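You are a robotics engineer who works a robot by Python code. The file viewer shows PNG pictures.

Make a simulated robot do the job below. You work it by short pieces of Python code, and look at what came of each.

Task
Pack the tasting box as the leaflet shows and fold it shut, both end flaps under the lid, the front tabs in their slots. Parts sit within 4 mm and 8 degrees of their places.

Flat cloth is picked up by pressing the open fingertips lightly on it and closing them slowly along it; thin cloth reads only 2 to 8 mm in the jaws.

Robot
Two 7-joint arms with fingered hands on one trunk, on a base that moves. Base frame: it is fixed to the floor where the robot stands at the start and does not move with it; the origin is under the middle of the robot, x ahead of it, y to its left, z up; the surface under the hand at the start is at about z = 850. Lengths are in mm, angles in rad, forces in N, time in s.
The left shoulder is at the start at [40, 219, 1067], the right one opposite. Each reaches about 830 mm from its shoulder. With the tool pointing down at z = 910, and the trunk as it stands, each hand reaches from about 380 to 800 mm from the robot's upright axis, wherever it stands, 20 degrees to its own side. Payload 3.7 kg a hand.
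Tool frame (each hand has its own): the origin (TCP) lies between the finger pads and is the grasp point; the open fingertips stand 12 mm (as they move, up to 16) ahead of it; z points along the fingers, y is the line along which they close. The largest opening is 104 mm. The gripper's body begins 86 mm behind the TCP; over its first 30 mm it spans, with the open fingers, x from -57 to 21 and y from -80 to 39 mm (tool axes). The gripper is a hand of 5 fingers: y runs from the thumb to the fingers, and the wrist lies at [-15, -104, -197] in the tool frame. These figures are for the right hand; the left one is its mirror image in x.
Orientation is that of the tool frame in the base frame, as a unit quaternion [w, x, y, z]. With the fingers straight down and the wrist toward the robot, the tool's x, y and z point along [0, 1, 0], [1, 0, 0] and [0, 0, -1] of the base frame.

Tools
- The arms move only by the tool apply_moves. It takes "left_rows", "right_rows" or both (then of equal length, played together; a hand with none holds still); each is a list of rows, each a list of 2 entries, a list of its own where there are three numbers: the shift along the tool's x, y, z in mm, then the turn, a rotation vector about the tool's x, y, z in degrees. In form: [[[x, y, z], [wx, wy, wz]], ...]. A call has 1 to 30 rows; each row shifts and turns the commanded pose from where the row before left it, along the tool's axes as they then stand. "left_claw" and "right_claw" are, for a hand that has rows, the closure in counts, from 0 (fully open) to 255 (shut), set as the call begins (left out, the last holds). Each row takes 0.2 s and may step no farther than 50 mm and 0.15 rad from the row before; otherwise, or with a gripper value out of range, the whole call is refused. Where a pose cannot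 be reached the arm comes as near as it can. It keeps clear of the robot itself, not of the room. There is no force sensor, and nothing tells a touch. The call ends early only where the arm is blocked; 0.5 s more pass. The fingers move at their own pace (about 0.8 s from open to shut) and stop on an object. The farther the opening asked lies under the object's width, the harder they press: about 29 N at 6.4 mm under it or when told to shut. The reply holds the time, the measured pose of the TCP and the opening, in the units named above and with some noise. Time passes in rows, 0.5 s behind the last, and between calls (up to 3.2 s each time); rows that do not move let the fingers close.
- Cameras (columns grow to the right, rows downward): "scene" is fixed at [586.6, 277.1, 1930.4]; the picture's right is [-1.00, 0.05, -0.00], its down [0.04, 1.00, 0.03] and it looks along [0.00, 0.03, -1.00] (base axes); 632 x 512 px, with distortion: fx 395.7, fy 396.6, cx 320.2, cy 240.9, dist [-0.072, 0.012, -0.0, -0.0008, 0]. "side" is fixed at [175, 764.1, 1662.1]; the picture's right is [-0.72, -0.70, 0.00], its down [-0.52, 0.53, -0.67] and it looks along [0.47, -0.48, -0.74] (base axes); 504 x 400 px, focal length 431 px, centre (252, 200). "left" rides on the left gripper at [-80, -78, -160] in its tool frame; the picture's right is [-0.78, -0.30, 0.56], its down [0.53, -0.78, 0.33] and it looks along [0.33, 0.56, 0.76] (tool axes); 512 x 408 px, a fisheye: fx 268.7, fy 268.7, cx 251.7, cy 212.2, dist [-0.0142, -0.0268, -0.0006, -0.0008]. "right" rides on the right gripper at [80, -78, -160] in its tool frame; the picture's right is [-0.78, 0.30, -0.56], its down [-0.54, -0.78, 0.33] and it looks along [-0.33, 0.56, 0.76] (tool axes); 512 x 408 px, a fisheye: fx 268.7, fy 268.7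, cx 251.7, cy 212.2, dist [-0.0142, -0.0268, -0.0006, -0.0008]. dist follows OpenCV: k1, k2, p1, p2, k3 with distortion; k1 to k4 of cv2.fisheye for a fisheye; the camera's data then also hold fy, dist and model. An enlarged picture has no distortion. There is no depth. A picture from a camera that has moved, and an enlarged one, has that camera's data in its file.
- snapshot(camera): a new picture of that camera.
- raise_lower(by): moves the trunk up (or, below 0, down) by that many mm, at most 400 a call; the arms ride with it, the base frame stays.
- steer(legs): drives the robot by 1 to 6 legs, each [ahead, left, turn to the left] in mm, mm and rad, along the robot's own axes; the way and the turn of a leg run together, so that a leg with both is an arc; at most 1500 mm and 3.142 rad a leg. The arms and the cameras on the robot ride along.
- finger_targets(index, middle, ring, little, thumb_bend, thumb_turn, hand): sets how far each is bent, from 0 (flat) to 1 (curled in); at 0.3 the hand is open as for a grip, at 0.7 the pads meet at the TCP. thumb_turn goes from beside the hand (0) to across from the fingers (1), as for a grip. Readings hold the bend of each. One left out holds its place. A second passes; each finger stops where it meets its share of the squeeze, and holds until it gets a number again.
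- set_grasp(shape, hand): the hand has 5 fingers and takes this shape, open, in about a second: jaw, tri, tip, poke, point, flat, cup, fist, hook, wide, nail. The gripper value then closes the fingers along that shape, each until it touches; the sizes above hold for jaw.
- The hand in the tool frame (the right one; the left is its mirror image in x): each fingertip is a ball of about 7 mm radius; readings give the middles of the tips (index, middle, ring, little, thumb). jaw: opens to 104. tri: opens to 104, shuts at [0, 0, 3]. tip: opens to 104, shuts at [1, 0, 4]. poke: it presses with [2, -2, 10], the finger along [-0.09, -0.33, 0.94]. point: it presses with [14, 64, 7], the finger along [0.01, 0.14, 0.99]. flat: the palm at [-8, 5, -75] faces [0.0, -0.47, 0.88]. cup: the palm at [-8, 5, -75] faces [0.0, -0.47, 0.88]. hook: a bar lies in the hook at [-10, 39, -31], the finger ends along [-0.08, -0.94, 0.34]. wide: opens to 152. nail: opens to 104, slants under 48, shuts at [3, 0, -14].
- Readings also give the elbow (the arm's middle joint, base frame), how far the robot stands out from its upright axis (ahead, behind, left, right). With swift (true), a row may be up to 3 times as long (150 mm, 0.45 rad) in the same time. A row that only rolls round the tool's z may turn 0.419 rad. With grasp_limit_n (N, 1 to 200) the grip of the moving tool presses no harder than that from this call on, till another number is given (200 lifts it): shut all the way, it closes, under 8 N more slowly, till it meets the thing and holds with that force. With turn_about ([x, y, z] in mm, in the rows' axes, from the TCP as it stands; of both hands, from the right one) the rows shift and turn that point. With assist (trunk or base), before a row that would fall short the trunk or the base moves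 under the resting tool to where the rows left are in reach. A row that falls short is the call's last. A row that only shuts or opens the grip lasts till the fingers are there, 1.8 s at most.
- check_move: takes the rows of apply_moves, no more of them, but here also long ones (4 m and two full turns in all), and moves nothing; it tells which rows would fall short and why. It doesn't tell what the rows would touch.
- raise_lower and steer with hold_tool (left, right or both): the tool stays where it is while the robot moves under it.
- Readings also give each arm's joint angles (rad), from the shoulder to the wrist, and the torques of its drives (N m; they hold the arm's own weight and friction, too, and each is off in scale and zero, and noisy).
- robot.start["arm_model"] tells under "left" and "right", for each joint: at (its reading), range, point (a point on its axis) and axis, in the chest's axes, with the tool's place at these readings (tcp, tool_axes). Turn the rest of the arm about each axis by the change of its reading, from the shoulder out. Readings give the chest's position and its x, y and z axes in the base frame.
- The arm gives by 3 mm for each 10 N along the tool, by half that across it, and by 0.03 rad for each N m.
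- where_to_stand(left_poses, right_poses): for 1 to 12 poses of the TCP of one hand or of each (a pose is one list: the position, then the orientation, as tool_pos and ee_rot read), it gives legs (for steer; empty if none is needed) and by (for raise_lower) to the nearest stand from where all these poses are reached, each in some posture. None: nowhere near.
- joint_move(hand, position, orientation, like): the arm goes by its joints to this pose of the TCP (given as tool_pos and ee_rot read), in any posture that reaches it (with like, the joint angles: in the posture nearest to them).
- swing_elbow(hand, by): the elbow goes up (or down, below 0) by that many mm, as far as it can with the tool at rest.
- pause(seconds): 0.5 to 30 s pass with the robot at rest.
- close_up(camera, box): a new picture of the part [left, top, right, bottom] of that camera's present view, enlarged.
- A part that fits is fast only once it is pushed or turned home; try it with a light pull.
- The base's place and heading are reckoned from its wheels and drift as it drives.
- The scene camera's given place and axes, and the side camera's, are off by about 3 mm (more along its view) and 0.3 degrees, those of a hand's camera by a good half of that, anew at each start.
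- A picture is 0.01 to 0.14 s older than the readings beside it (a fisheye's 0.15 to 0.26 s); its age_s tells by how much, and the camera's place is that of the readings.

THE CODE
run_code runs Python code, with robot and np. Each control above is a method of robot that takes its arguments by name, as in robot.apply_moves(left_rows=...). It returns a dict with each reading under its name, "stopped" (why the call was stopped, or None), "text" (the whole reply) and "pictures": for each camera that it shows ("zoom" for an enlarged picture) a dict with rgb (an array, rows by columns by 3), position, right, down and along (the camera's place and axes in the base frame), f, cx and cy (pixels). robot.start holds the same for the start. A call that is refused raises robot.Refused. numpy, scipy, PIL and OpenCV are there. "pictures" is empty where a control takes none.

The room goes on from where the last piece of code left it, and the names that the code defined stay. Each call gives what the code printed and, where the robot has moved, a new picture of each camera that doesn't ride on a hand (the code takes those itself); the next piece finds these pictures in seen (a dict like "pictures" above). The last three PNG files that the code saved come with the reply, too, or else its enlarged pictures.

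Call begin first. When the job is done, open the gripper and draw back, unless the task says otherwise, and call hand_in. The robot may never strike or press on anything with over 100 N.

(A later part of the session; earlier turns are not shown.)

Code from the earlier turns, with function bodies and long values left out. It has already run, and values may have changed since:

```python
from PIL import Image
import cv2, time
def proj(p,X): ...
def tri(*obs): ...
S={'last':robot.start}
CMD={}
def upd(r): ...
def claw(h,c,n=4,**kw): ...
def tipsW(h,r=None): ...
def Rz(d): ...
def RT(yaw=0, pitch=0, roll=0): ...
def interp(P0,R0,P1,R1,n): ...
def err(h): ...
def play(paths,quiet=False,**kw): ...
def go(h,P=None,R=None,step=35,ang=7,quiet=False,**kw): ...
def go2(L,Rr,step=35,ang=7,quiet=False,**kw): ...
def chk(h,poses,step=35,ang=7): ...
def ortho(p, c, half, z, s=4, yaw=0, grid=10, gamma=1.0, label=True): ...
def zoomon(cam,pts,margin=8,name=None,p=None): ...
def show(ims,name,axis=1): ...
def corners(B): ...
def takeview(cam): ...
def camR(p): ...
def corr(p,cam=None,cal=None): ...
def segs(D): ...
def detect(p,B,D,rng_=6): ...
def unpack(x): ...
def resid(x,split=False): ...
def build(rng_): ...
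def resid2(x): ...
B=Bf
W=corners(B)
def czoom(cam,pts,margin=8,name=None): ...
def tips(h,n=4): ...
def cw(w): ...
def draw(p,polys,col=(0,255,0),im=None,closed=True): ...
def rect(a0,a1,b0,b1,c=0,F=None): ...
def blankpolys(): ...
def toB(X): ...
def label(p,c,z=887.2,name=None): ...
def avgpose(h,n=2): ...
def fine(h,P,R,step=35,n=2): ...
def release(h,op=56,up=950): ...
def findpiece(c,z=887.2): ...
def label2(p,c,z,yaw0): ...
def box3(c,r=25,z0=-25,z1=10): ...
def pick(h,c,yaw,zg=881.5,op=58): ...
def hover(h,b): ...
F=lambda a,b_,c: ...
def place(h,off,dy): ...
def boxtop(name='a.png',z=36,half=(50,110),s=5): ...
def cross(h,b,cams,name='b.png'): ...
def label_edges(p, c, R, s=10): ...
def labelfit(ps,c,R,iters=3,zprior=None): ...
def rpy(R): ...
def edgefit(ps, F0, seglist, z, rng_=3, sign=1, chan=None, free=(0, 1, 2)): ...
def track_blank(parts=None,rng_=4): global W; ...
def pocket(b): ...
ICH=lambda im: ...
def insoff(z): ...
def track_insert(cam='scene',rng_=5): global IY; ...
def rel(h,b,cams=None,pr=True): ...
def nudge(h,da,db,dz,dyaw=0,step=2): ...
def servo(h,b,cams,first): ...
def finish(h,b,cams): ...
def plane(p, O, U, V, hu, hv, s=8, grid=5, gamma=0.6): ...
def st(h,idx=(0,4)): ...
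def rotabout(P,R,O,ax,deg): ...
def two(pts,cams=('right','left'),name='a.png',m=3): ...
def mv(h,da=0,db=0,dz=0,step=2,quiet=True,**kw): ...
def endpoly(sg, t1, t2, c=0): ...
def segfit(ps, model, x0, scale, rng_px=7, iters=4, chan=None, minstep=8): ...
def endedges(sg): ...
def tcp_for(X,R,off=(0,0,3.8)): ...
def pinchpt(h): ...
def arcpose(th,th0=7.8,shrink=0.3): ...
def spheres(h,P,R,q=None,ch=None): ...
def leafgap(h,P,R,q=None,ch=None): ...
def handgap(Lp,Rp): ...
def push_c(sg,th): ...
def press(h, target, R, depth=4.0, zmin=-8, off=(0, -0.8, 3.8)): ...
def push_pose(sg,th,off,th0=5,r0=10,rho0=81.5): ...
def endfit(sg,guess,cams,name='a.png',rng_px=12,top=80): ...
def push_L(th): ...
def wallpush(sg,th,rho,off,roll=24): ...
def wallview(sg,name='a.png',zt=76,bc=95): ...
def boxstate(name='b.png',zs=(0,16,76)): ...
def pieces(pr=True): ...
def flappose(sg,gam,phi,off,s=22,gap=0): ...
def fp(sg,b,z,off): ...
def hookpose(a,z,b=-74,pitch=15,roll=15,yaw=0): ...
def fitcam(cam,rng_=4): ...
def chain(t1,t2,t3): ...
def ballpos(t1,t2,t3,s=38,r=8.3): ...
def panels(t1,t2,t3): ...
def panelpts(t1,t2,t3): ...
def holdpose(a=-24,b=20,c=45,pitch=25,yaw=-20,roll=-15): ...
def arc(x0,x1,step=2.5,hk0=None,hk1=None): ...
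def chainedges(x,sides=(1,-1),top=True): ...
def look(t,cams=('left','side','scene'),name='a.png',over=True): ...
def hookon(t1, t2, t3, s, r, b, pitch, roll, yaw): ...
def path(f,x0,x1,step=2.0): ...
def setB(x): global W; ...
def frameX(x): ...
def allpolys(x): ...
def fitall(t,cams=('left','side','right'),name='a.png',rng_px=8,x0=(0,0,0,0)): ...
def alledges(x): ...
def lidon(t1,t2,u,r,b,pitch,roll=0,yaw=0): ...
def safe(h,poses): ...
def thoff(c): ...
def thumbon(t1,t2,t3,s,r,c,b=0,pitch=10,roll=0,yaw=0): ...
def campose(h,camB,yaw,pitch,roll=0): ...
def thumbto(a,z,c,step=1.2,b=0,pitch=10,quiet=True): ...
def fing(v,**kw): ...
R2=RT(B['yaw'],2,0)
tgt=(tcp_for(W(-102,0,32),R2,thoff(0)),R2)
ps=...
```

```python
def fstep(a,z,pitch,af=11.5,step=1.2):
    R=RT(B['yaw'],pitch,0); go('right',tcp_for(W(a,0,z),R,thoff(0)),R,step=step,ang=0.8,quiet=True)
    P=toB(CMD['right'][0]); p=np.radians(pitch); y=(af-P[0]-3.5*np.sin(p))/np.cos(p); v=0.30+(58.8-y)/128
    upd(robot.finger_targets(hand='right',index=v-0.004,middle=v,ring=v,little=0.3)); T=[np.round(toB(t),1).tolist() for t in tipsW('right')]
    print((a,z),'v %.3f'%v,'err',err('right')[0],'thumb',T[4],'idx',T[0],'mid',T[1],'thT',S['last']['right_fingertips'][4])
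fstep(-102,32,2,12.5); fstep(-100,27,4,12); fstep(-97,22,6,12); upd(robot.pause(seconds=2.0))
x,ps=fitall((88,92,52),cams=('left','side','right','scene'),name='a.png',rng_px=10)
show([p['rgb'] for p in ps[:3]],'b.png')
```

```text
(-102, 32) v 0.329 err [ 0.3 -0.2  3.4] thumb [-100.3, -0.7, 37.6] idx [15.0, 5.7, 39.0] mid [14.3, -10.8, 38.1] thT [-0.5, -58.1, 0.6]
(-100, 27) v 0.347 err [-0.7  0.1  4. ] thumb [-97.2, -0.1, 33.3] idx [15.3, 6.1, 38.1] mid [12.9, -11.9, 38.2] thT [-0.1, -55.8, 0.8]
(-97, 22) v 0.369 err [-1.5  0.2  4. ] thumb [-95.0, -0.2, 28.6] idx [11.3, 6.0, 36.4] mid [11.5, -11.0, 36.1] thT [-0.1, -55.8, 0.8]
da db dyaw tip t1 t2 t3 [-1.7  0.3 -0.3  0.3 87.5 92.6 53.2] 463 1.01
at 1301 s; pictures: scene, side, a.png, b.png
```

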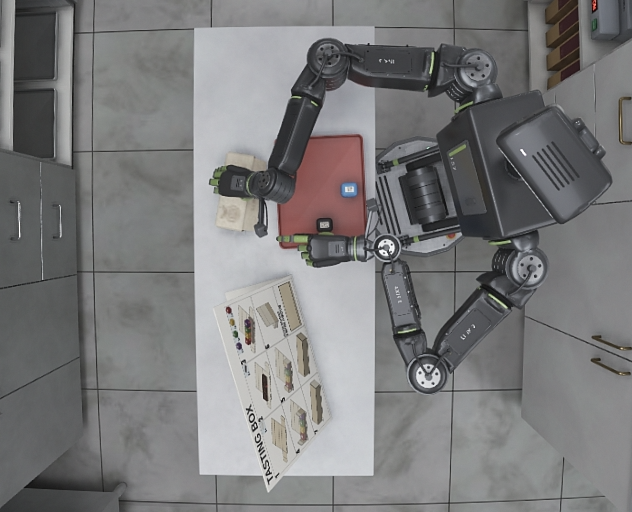

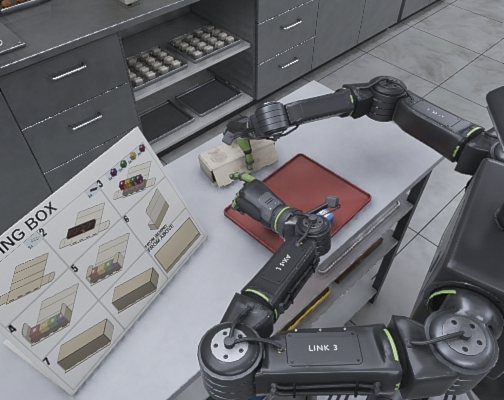

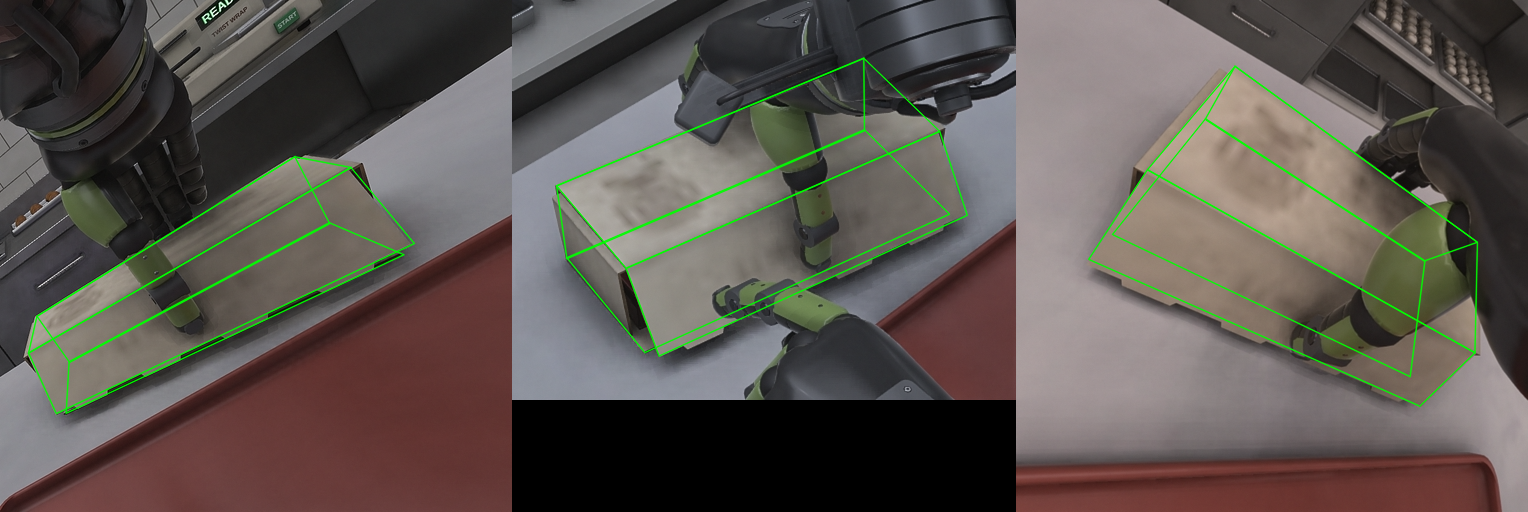

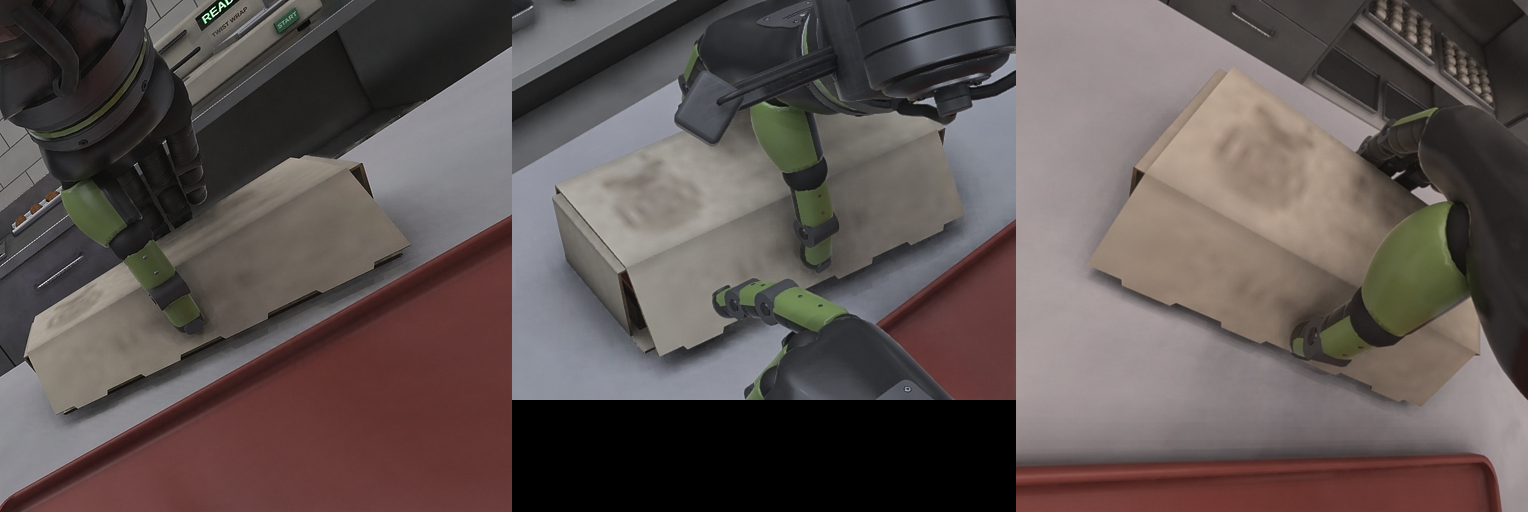

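```python
fstep(-93,21.5,7,11.5); fstep(-89,21.5,8,11); upd(robot.pause(seconds=3.0))
x,ps=fitall((89,91,66),cams=('left','side','right','scene'),name='b.png',rng_px=8,x0=(-1.5,0.3,-0.2,0))
def corners_(name='a.png',cams=(('side',1),('left',1),('left',-1),('right',1))):
    zs=[czoom(c,rect(-100,-58,g*50,g*102,-2)+rect(-100,-58,g*50,g*102,22),2) for c,g in cams]
    im=[np.asarray(z['rgb']).astype(float) for z in zs]; im=[(255*(i/255.)**0.75).astype(np.uint8) for i in im]
    h=max(i.shape[0] for i in im); w=max(i.shape[1] for i in im); im=[np.pad(i,((0,h-i.shape[0]),(0,w-i.shape[1]),(0,0))) for i in im]
    while len(im)%2: im.append(np.zeros_like(im[0]))
    Image.fromarray(np.concatenate([np.concatenate(im[i:i+2],1) for i in range(0,len(im),2)],0)).save(name); return zs
zs=corners_()
```

```text
(-93, 21.5) v 0.402 err [-0.  -0.5  1.7] thumb [-90.8, -0.7, 24.8] idx [12.2, 5.9, 33.7] mid [10.0, -11.5, 34.3] thT [-0.2, -57.2, 1.4]
(-89, 21.5) v 0.436 err [-1.1  0.1  1.4] thumb [-88.6, -0.5, 24.6] idx [7.2, 5.5, 35.6] mid [6.9, -11.3, 36.6] thT [-0.2, -57.7, 1.5]
da db dyaw tip t1 t2 t3 [ -4.7   0.8  -0.8   0.7  79.5 100.4  63.6] 520 1.01
at 1309 s; pictures: scene, side, b.png, a.png
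```

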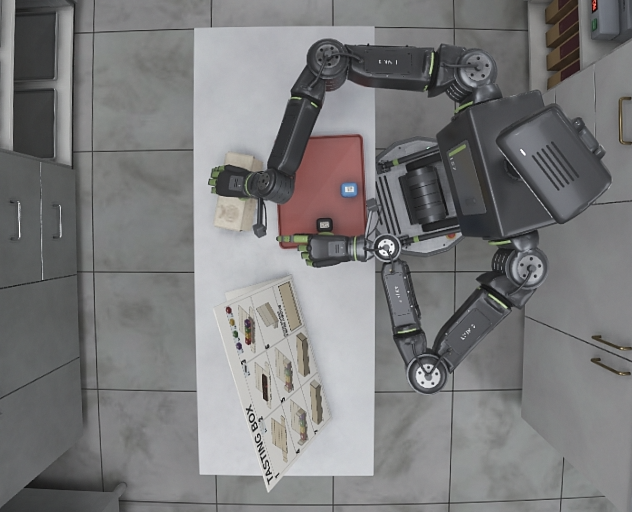

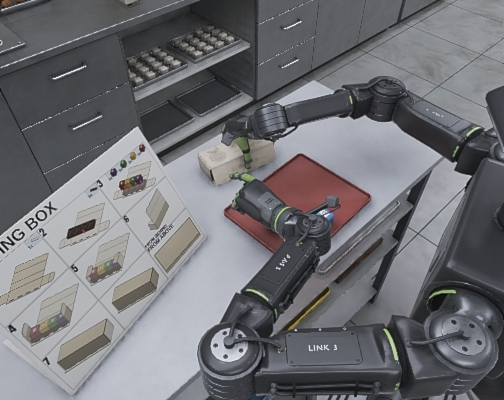

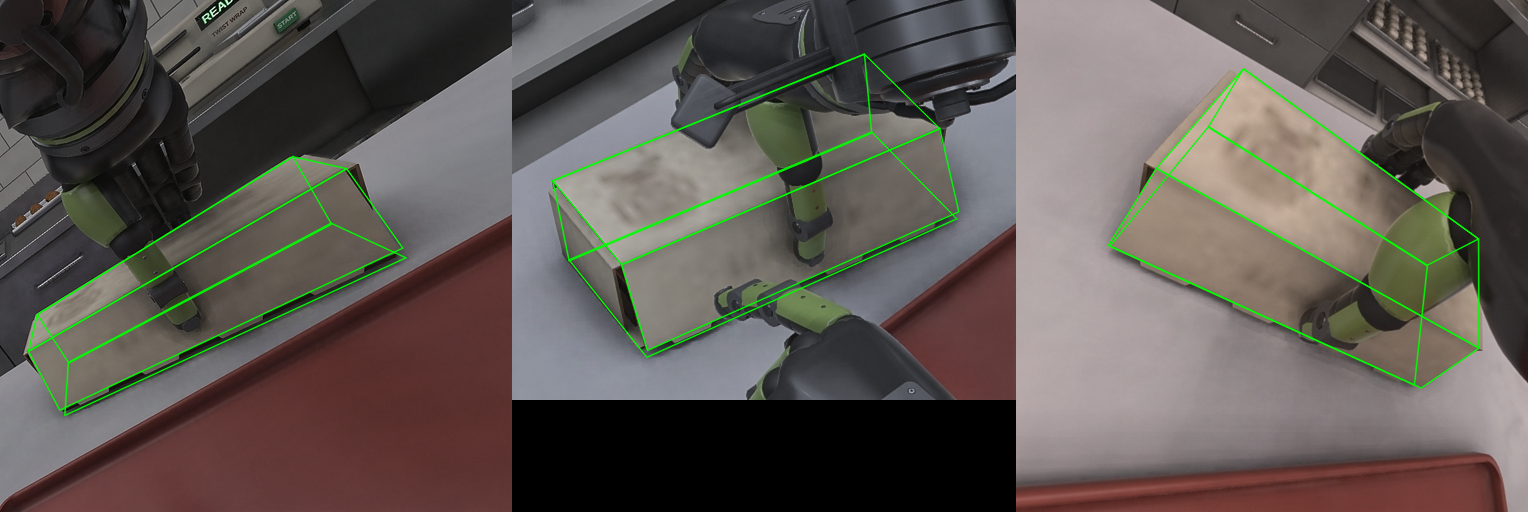

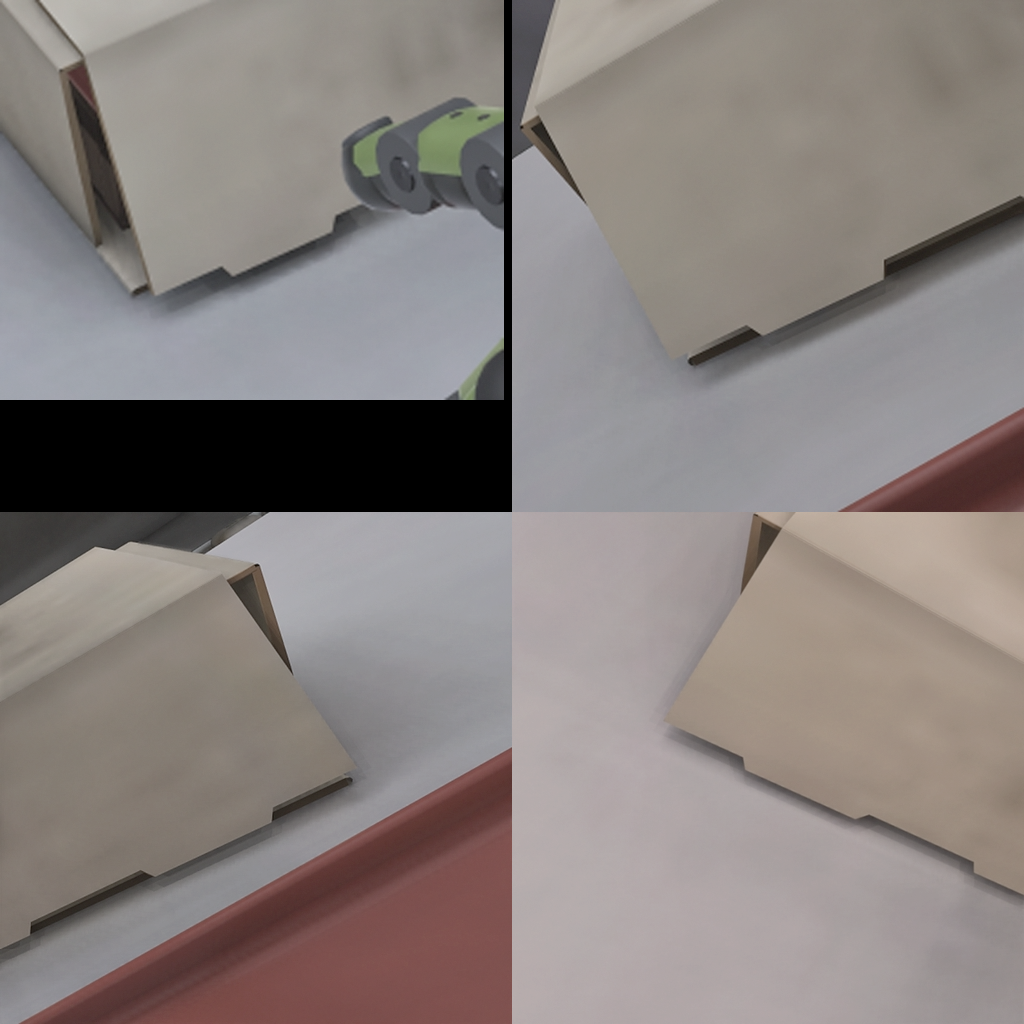

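```python
def T3(*obs):
    X,r=tri(*obs); return np.round(toB(X),1),np.round(r,1)
print('front corner',T3((zs[0],153,296),(zs[1],160,359),(zs[3],153,208)))
print('tab corner',T3((zs[0],235,276),(zs[1],250,335),(zs[3],234,258)))
print('tab corner2',T3((zs[0],333,231),(zs[1],372,279),(zs[3],345,307)))
print('lip corner (bottom)',T3((zs[0],135,294),(zs[1],180,365)))
print('H3 corner',T3((zs[0],90,52),(zs[1],26,106),(zs[3],268,19)))
z=czoom('scene',rect(-95,12,-105,105)+rect(-95,12,-105,105,50),3)
show([ortho(z,W(-40,0),(58,108),B['z']+48,s=5,yaw=B['yaw']),ortho(z,W(-80,0),(20,108),B['z'],s=5,yaw=B['yaw'])],'a.png',0)
z1=czoom('side',rect(-95,12,90,102,-2)+rect(-95,12,90,102,52),2); show([z1['rgb'],draw(z1,allpolys([-2.5,0.4,-0.3,0,88.5,91.5,67])+endpoly(1,85,92))],'b.png')
```

```text
front corner (array([-85.8,  96.7,   6.1]), array([0.3, 0.3, 0.5]))
tab corner (array([-87.8,  81.1,   4.1]), array([0.1, 0.5, 0.4]))
tab corner2 (array([-87.8,  60.1,   3.9]), array([0.2, 0.6, 0.5]))
lip corner (bottom) (array([-78.8,  97.1,   0.2]), array([0.5, 0.5]))
H3 corner (array([-66.6,  95.8,  50.4]), array([0.6, 0.5, 0.2]))
at 1309 s; pictures: a.png, b.png
```

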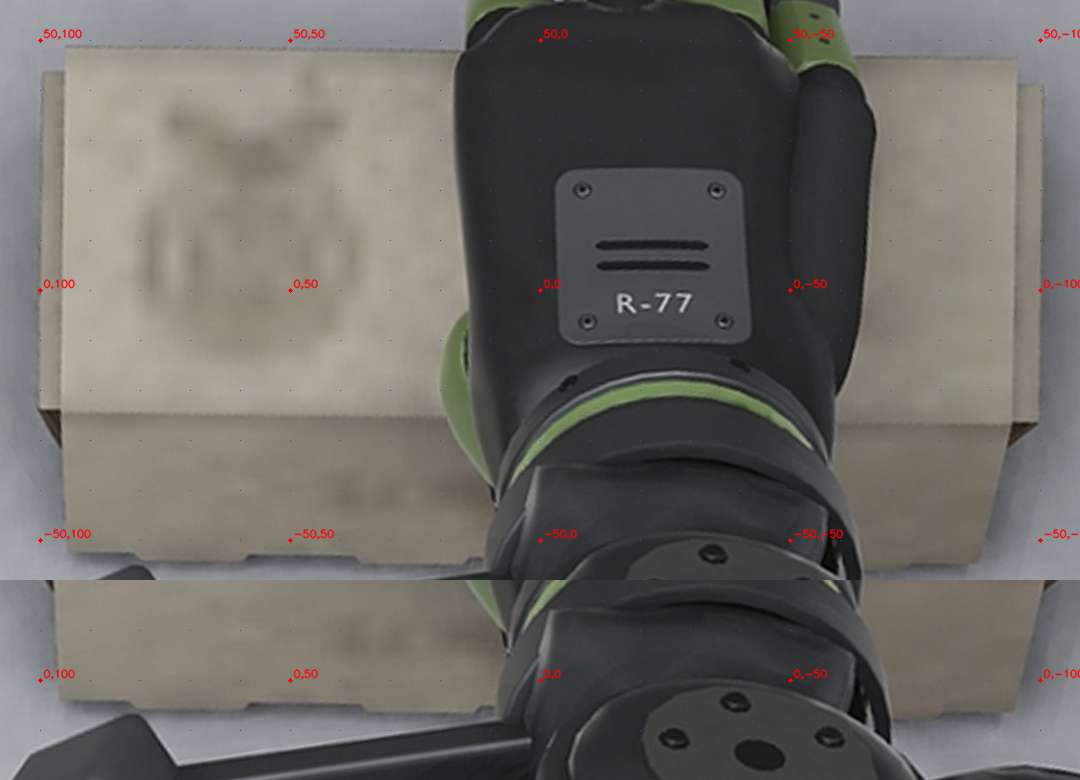

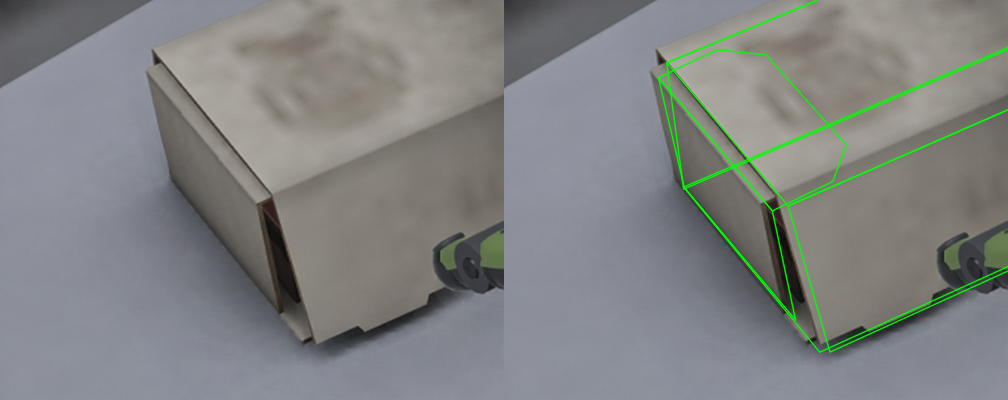

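```python
upd(robot.pause(seconds=0.5)); print(S['last']['text']); print([np.round(toB(t),1).tolist() for t in tipsW('right')])
z=czoom('scene',rect(-10,45,-60,40,30)+rect(-10,45,-60,40,80),3); z2=czoom('right',rect(-10,30,-50,40,20)+rect(-10,30,-50,40,70),3); z3=czoom('left',rect(-10,30,-50,40,20)+rect(-10,30,-50,40,70),3)
ims=[]
for p in (z,z2,z3):
    im=np.ascontiguousarray(p['rgb']).astype(np.uint8).copy(); im=(255*(im/255.)**0.7).astype(np.uint8)
    for t in tipsW('right')[:4]:
        u,v=proj(p,t)[0]; cv2.circle(im,(int(u),int(v)),3,(255,0,0),-1)
    ims.append(im)
show(ims,'a.png')
```

```text
clock: 1309.4
left_tool_pos: [639.8, 308.4, 928.0]
left_ee_rot: [0.242, 0.669, 0.66, 0.242]
left_gripper_width: 96.1
left_shape: point
left_bend: [0.29, 1.0, 1.0, 1.0, 0.98, 0.87]
left_fingertips: [[-12.9, 63.1, -0.4], [10.7, -7.6, -57.3], [25.8, -9.6, -62.6], [36.2, -10.2, -67.1], [-18.9, 31.1, -27.9]]
left_joint angles: [1.546, 0.649, -1.709, 2.253, 0.094, -1.36, 1.628]
left_joint torques: [11.87, -0.59, 6.64, 0.18, -1.15, -0.06, 0.04]
left_elbow: [359.8, 609.3, 1045.3]
right_tool_pos: [808.1, 165.5, 886.2]
right_ee_rot: [0.054, 0.777, 0.625, 0.042]
right_gripper_width: 83.7
right_shape: fingers
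right_bend: [0.43, 0.43, 0.43, 0.3, 0.38, 0.98]
right_fingertips: [[6.6, 43.0, 4.6], [-11.2, 41.9, 6.5], [-27.1, 43.1, -0.1], [-43.2, 56.6, -19.7], [0.0, -56.3, 1.4]]
right_joint angles: [1.564, 0.4, -1.513, 1.374, -2.361, 1.496, -1.721]
right_joint torques: [17.21, -1.1, 3.67, 1.51, -0.53, -0.11, 0.24]
right_elbow: [550.3, -86.1, 1054.6]
trunk travel left (down, up): [-292.0, 179.0]
robot x, y, heading: [148.1, 151.9, 0.22]
stands out: [705.0, 401.0, 461.0, 391.0]
chest position: [150.8, 155.6, 1054.6]
chest axes: [[0.9757, 0.219, -0.0023], [-0.219, 0.9757, -0.0002], [0.0022, 0.0007, 1.0]]
[[11.0, 6.8, 36.3], [10.2, -11.0, 34.3], [10.6, -26.9, 41.1], [21.3, -42.9, 62.4], [-87.8, -0.0, 26.0]]
at 1309 s; pictures: scene, side, a.png
```

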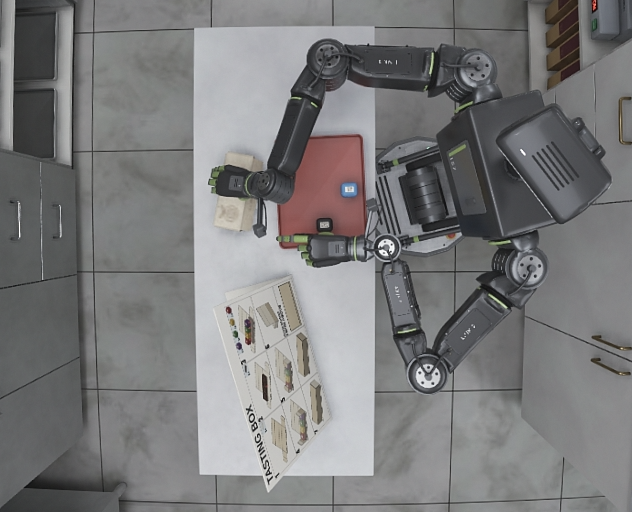

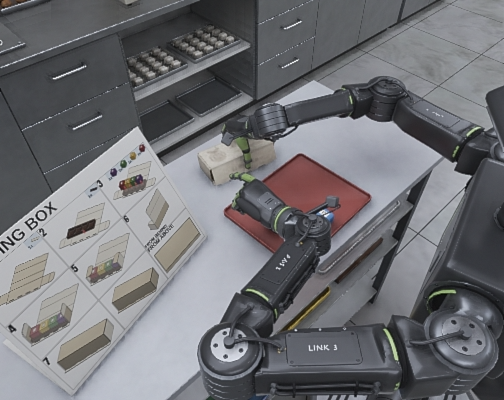

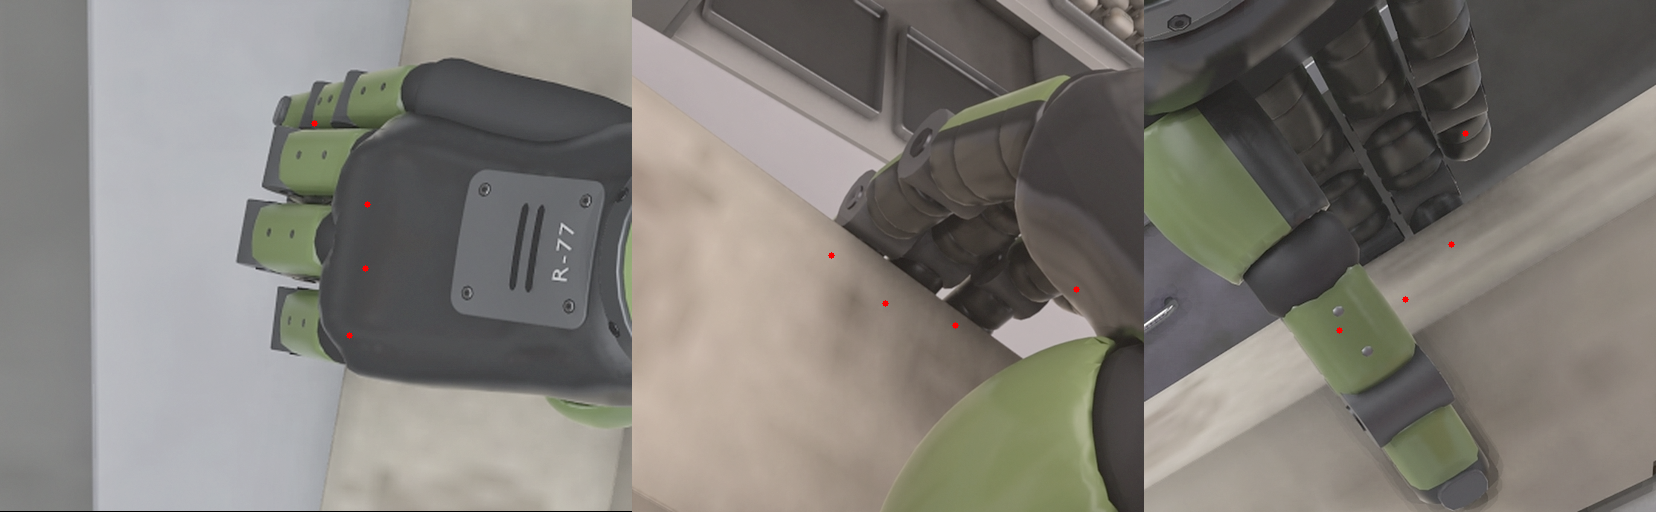

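```python
def frontF(x):
    aH,cH,ph,db,dy=x; p=np.radians(ph); d=np.array([-np.cos(p),-np.sin(p)]); n=np.array([-np.sin(p),np.cos(p)]); Q=Rz(dy)
    def F(s,b,r=0.8):
        q=np.array([aH,cH])+s*d+r*n; v=Q@np.array([q[0]+35,b,q[1]]); return W(v[0]-35,v[1]+db,v[2])
    return F
TABS=(68.8,22.9,-22.9,-68.8)
def frontedges(x):
    F=frontF(x); E=[(F(3,95),F(47,95)),(F(3,-95),F(47,-95))]
    E+=[(F(47.7,b0),F(47.7,b1)) for b0,b1 in [(95,82),(56,36),(-36,-56),(-82,-95)]]
    E+=[(F(50.3,b+10.5),F(50.3,b-10.5)) for b in TABS]
    return E
def frontpoly(x):
    F=frontF(x); P=[F(0,95),F(47.7,95)]
    for b in TABS: P+=[F(47.7,b+12),F(50.3,b+10.5),F(50.3,b-10.5),F(47.7,b-12)]
    return [P+[F(47.7,-95),F(0,-95)]]
def frontfit(x0,name='b.png',rng_px=7):
    ps=[czoom(c,rect(-95,-60,g*25,g*102,-2)+rect(-95,-60,g*25,g*102,54),2) for c,g in (('side',1),('left',1),('left',-1),('right',1))]
    x,n,m=segfit(ps,frontedges,x0,(5,5,10,3,3),rng_px=rng_px,chan=lambda im:im[...,0]-0.6*im[...,2])
    p=np.radians(x[2]); print('H3 a,c phi db dyaw',np.round(x,1),n,round(m,2),'tab end a,c',np.round([x[0]-50.3*np.cos(p),x[1]-50.3*np.sin(p)],1))
    if name:
        im=[draw(p,frontpoly(x)) for p in ps]; im=[np.pad(i,((0,512-i.shape[0]),(0,512-i.shape[1]),(0,0))) for i in im]
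        Image.fromarray(np.concatenate([np.concatenate(im[i:i+2],1) for i in (0,2)],0)).save(name)
    return x
FX=frontfit((-67,49.7,66,0.5,-0.8),name=None,rng_px=12); FX=frontfit(FX,name=None)
fstep(-87,25.5,5.5,10.5); upd(robot.pause(seconds=2.0)); print([np.round(toB(t),1).tolist() for t in tipsW('right')])
FX=frontfit(FX+[0,1.5,3,0,0],name=None,rng_px=14); FX=frontfit(FX)
zs=corners_()
```

```text
H3 a,c phi db dyaw [-65.8  48.7  64.2   1.6  -0.7] 217 0.26 tab end a,c [-87.7   3.4]
H3 a,c phi db dyaw [-65.9  48.7  64.3   1.6  -0.7] 215 0.26 tab end a,c [-87.7   3.4]
(-87, 25.5) v 0.460 err [0.8 0.2 1.6] thumb [-83.7, 1.5, 30.0] idx [8.9, 6.4, 34.9] mid [8.6, -10.3, 37.0] thT [1.1, -56.7, 0.2]
[[9.1, 6.2, 35.0], [8.8, -10.5, 37.1], [9.0, -27.7, 39.2], [27.3, -42.9, 61.0], [-83.6, 1.3, 30.1]]
H3 a,c phi db dyaw [-69.6  49.5  72.1   1.9  -1.1] 200 0.25 tab end a,c [-85.    1.6]
H3 a,c phi db dyaw [-69.6  49.5  72.2   1.9  -1.1] 195 0.25 tab end a,c [-85.    1.6]
at 1314 s; pictures: scene, side, b.png, a.png
```

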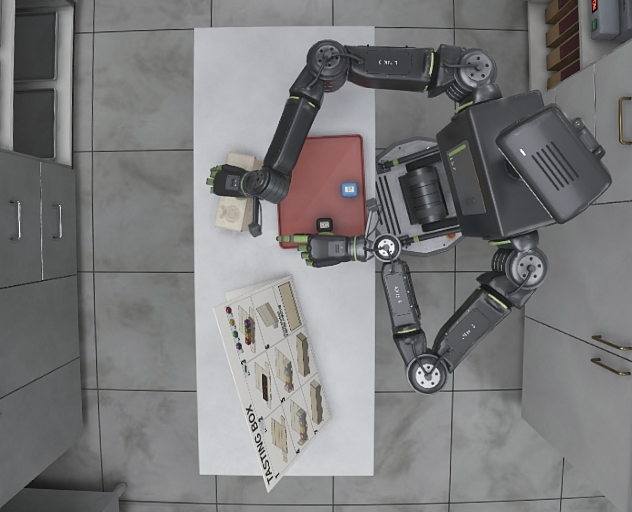

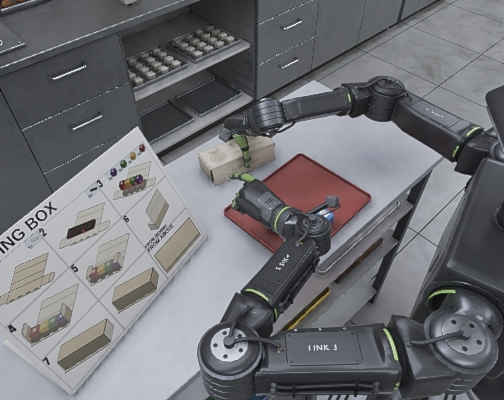

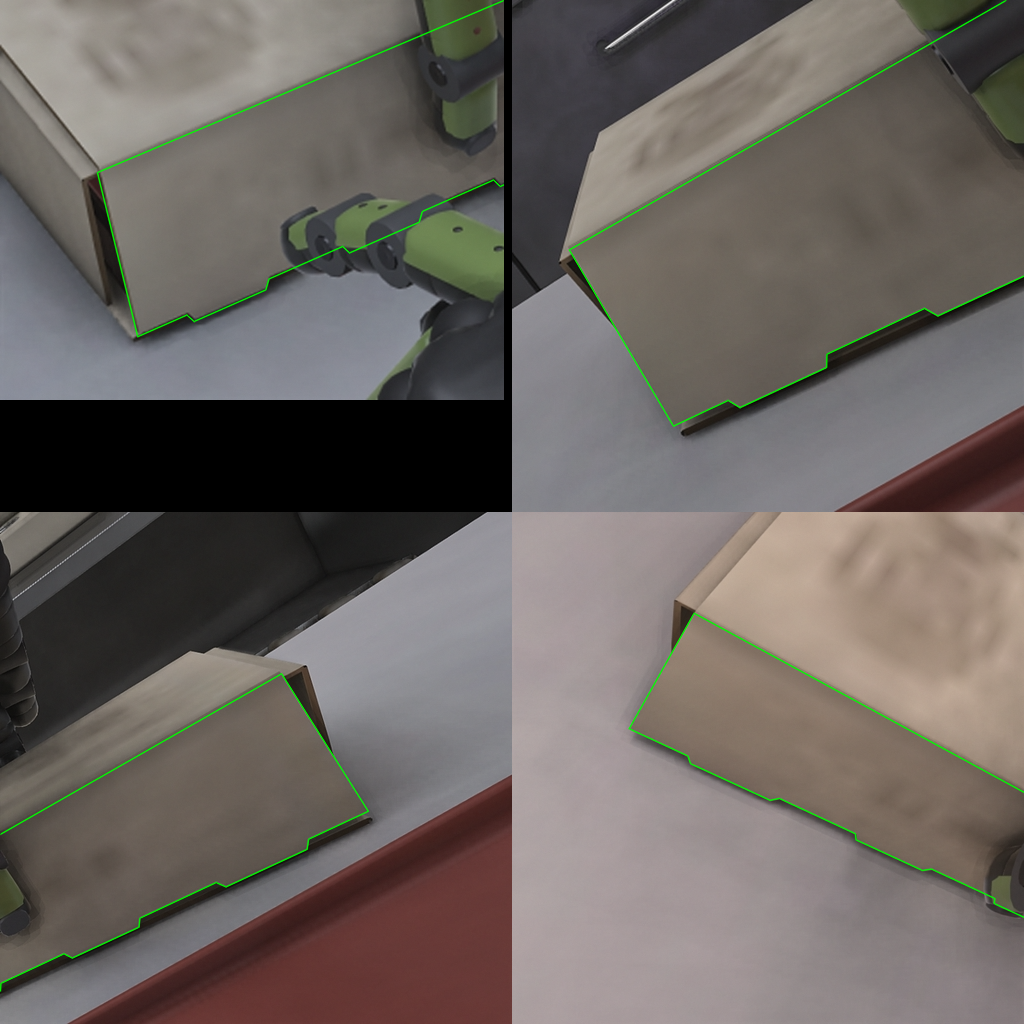

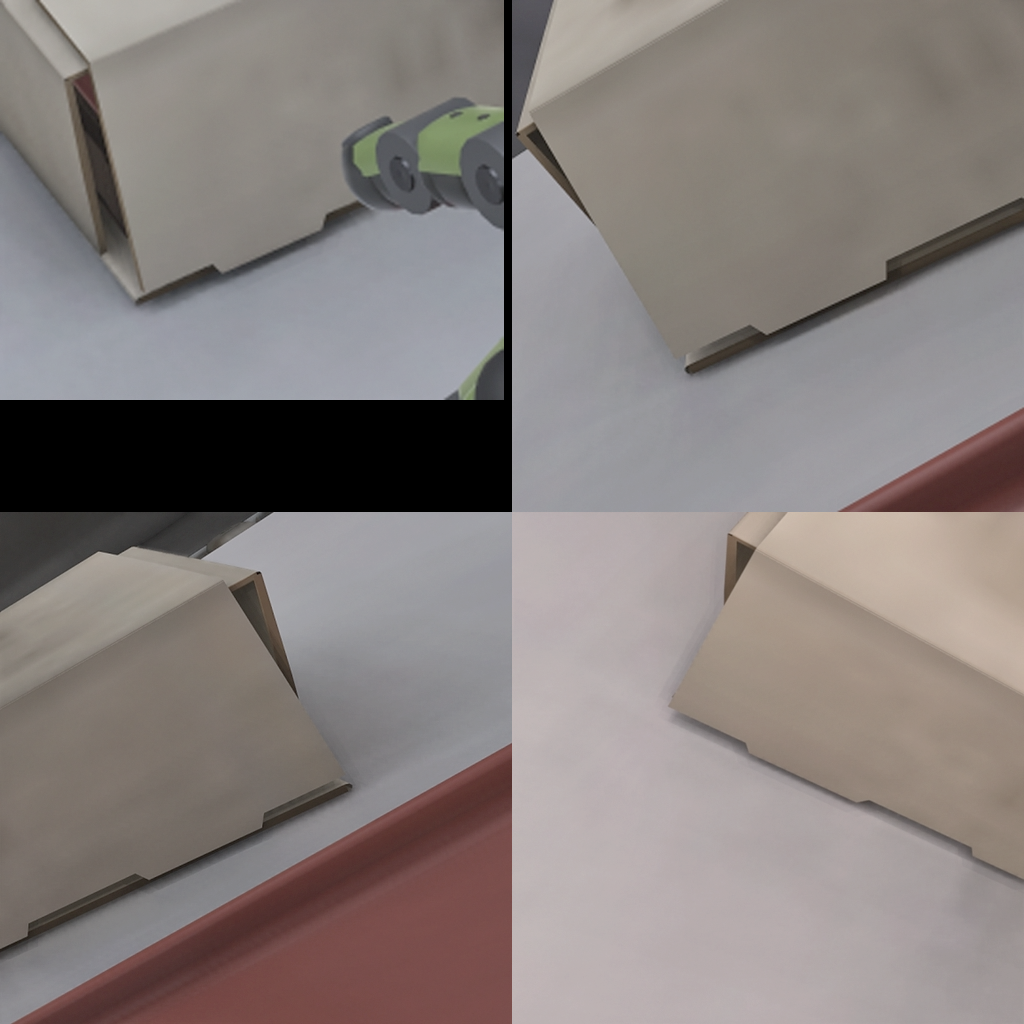

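```python
fstep(-85.5,27,4.5,10.0); upd(robot.pause(seconds=2.0)); print([np.round(toB(t),1).tolist() for t in tipsW('right')])
FX=frontfit(FX+[0,0.5,3,0,0],name=None,rng_px=14); FX=frontfit(FX,name=None)
zs=corners_()
```

```text
(-85.5, 27) v 0.476 err [-1.3 -0.6  3.5] thumb [-85.1, 0.5, 32.4] idx [8.4, 4.4, 36.9] mid [8.6, -11.7, 38.2] thT [1.5, -57.8, 1.0]
[[8.6, 5.0, 37.3], [7.6, -11.4, 39.1], [9.3, -27.4, 39.9], [27.2, -43.9, 61.7], [-85.3, 0.6, 32.0]]
H3 a,c phi db dyaw [-68.7  50.   68.    1.6  -1.5] 202 0.26 tab end a,c [-87.5   3.4]
H3 a,c phi db dyaw [-68.8  50.1  68.2   1.6  -1.5] 185 0.25 tab end a,c [-87.5   3.4]
at 1318 s; pictures: scene, side, a.png
```

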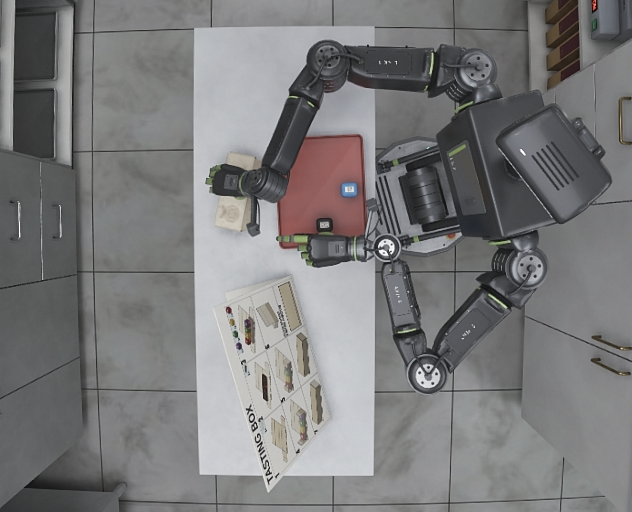

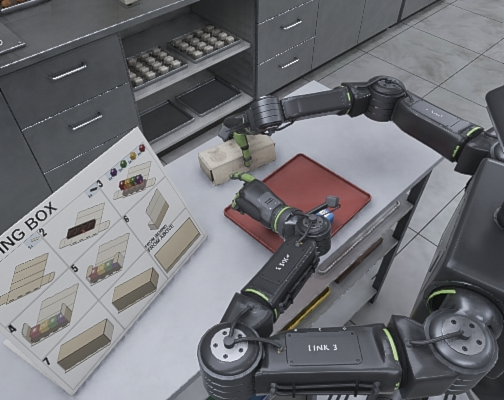

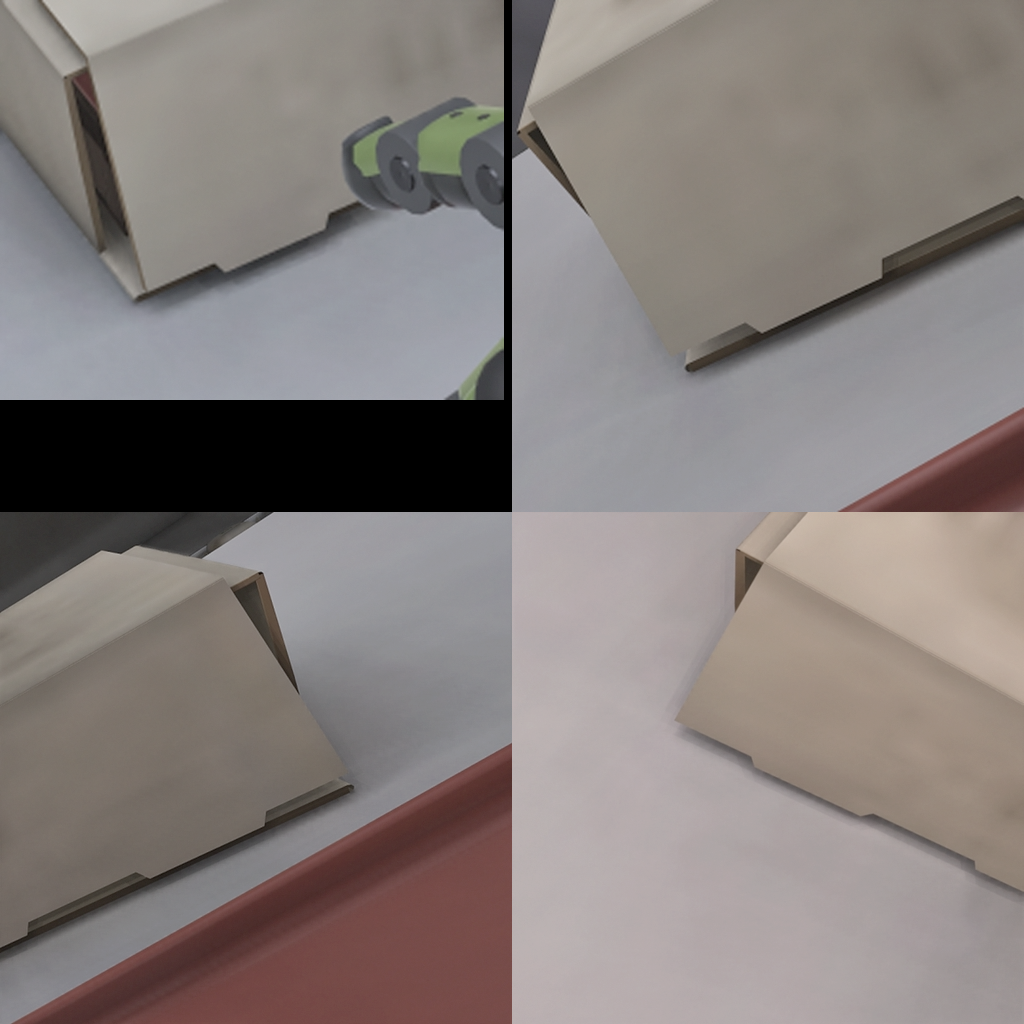

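```python
fstep(-82.5,27,4.5,9.5); upd(robot.pause(seconds=2.0)); print([np.round(toB(t),1).tolist() for t in tipsW('right')])
FX=frontfit(FX+[0,0,7,0,0],name=None,rng_px=14); FX=frontfit(FX,name=None)
zs=corners_()
```

```text
(-82.5, 27) v 0.504 err [ 0.4 -0.5  2.5] thumb [-81.9, 0.4, 31.9] idx [8.8, 5.6, 35.2] mid [7.6, -10.2, 34.2] thT [0.9, -59.2, 0.4]
[[10.5, 6.4, 35.5], [10.7, -11.2, 34.0], [10.3, -26.6, 39.1], [31.9, -42.8, 60.5], [-80.7, 0.9, 31.3]]
H3 a,c phi db dyaw [-66.5  50.9  71.7   1.7  -1.9] 202 0.25 tab end a,c [-82.3   3.2]
H3 a,c phi db dyaw [-66.7  51.   72.    1.8  -1.8] 189 0.26 tab end a,c [-82.3   3.2]
at 1322 s; pictures: scene, side, a.png
```

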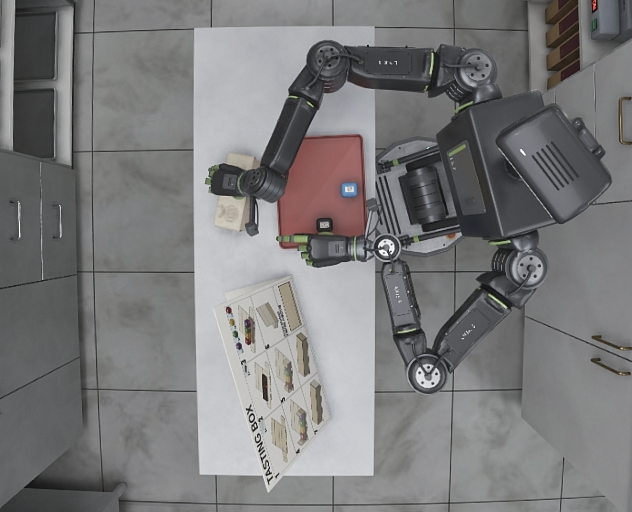

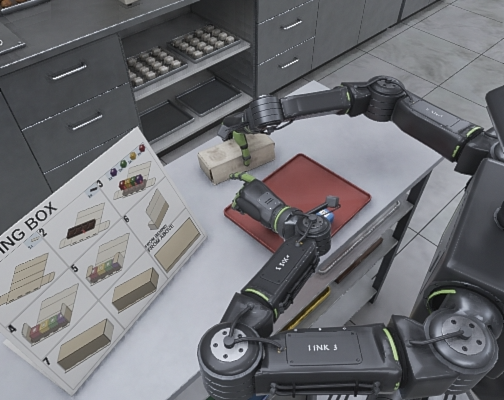

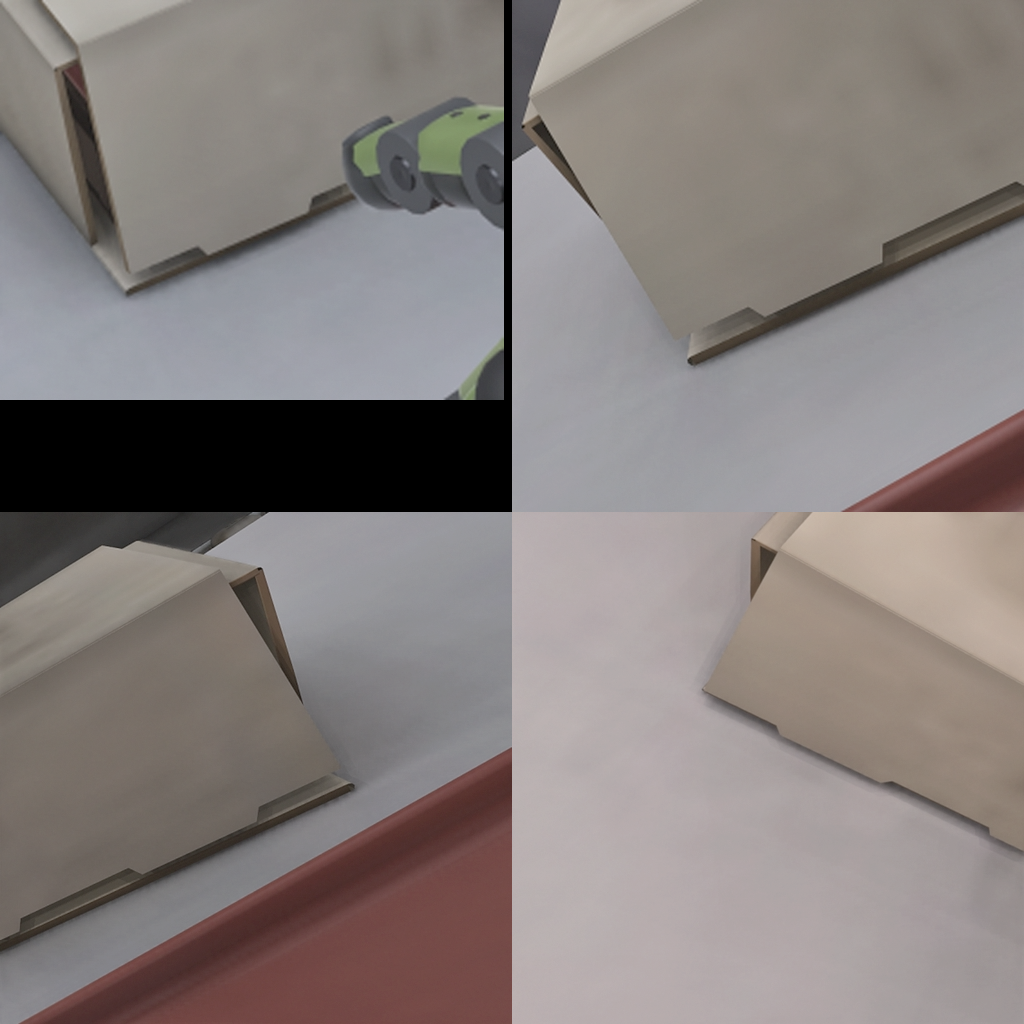

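```python
fstep(-81,26.5,4.5,6.5); upd(robot.pause(seconds=3.0)); print([np.round(toB(t),1).tolist() for t in tipsW('right')])
FX=frontfit(FX+[0,0,7,0,0],name=None,rng_px=14); FX=frontfit(FX,name=None)
zs=corners_()
```

```text
(-81, 26.5) v 0.539 err [0.4 0.2 3.2] thumb [-82.2, 2.0, 32.4] idx [4.3, 7.2, 35.7] mid [4.4, -9.9, 35.3] thT [1.8, -60.8, -0.1]
[[4.0, 7.4, 34.8], [4.2, -9.7, 35.1], [7.7, -27.1, 39.5], [33.2, -42.6, 61.2], [-82.3, 2.2, 32.2]]
H3 a,c phi db dyaw [-70.   51.5  82.    1.9  -1. ] 188 1.31 tab end a,c [-77.    1.7]
H3 a,c phi db dyaw [-70.1  51.4  82.2   1.8  -1. ] 184 1.01 tab end a,c [-76.9   1.6]
at 1327 s; pictures: scene, side, a.png
```

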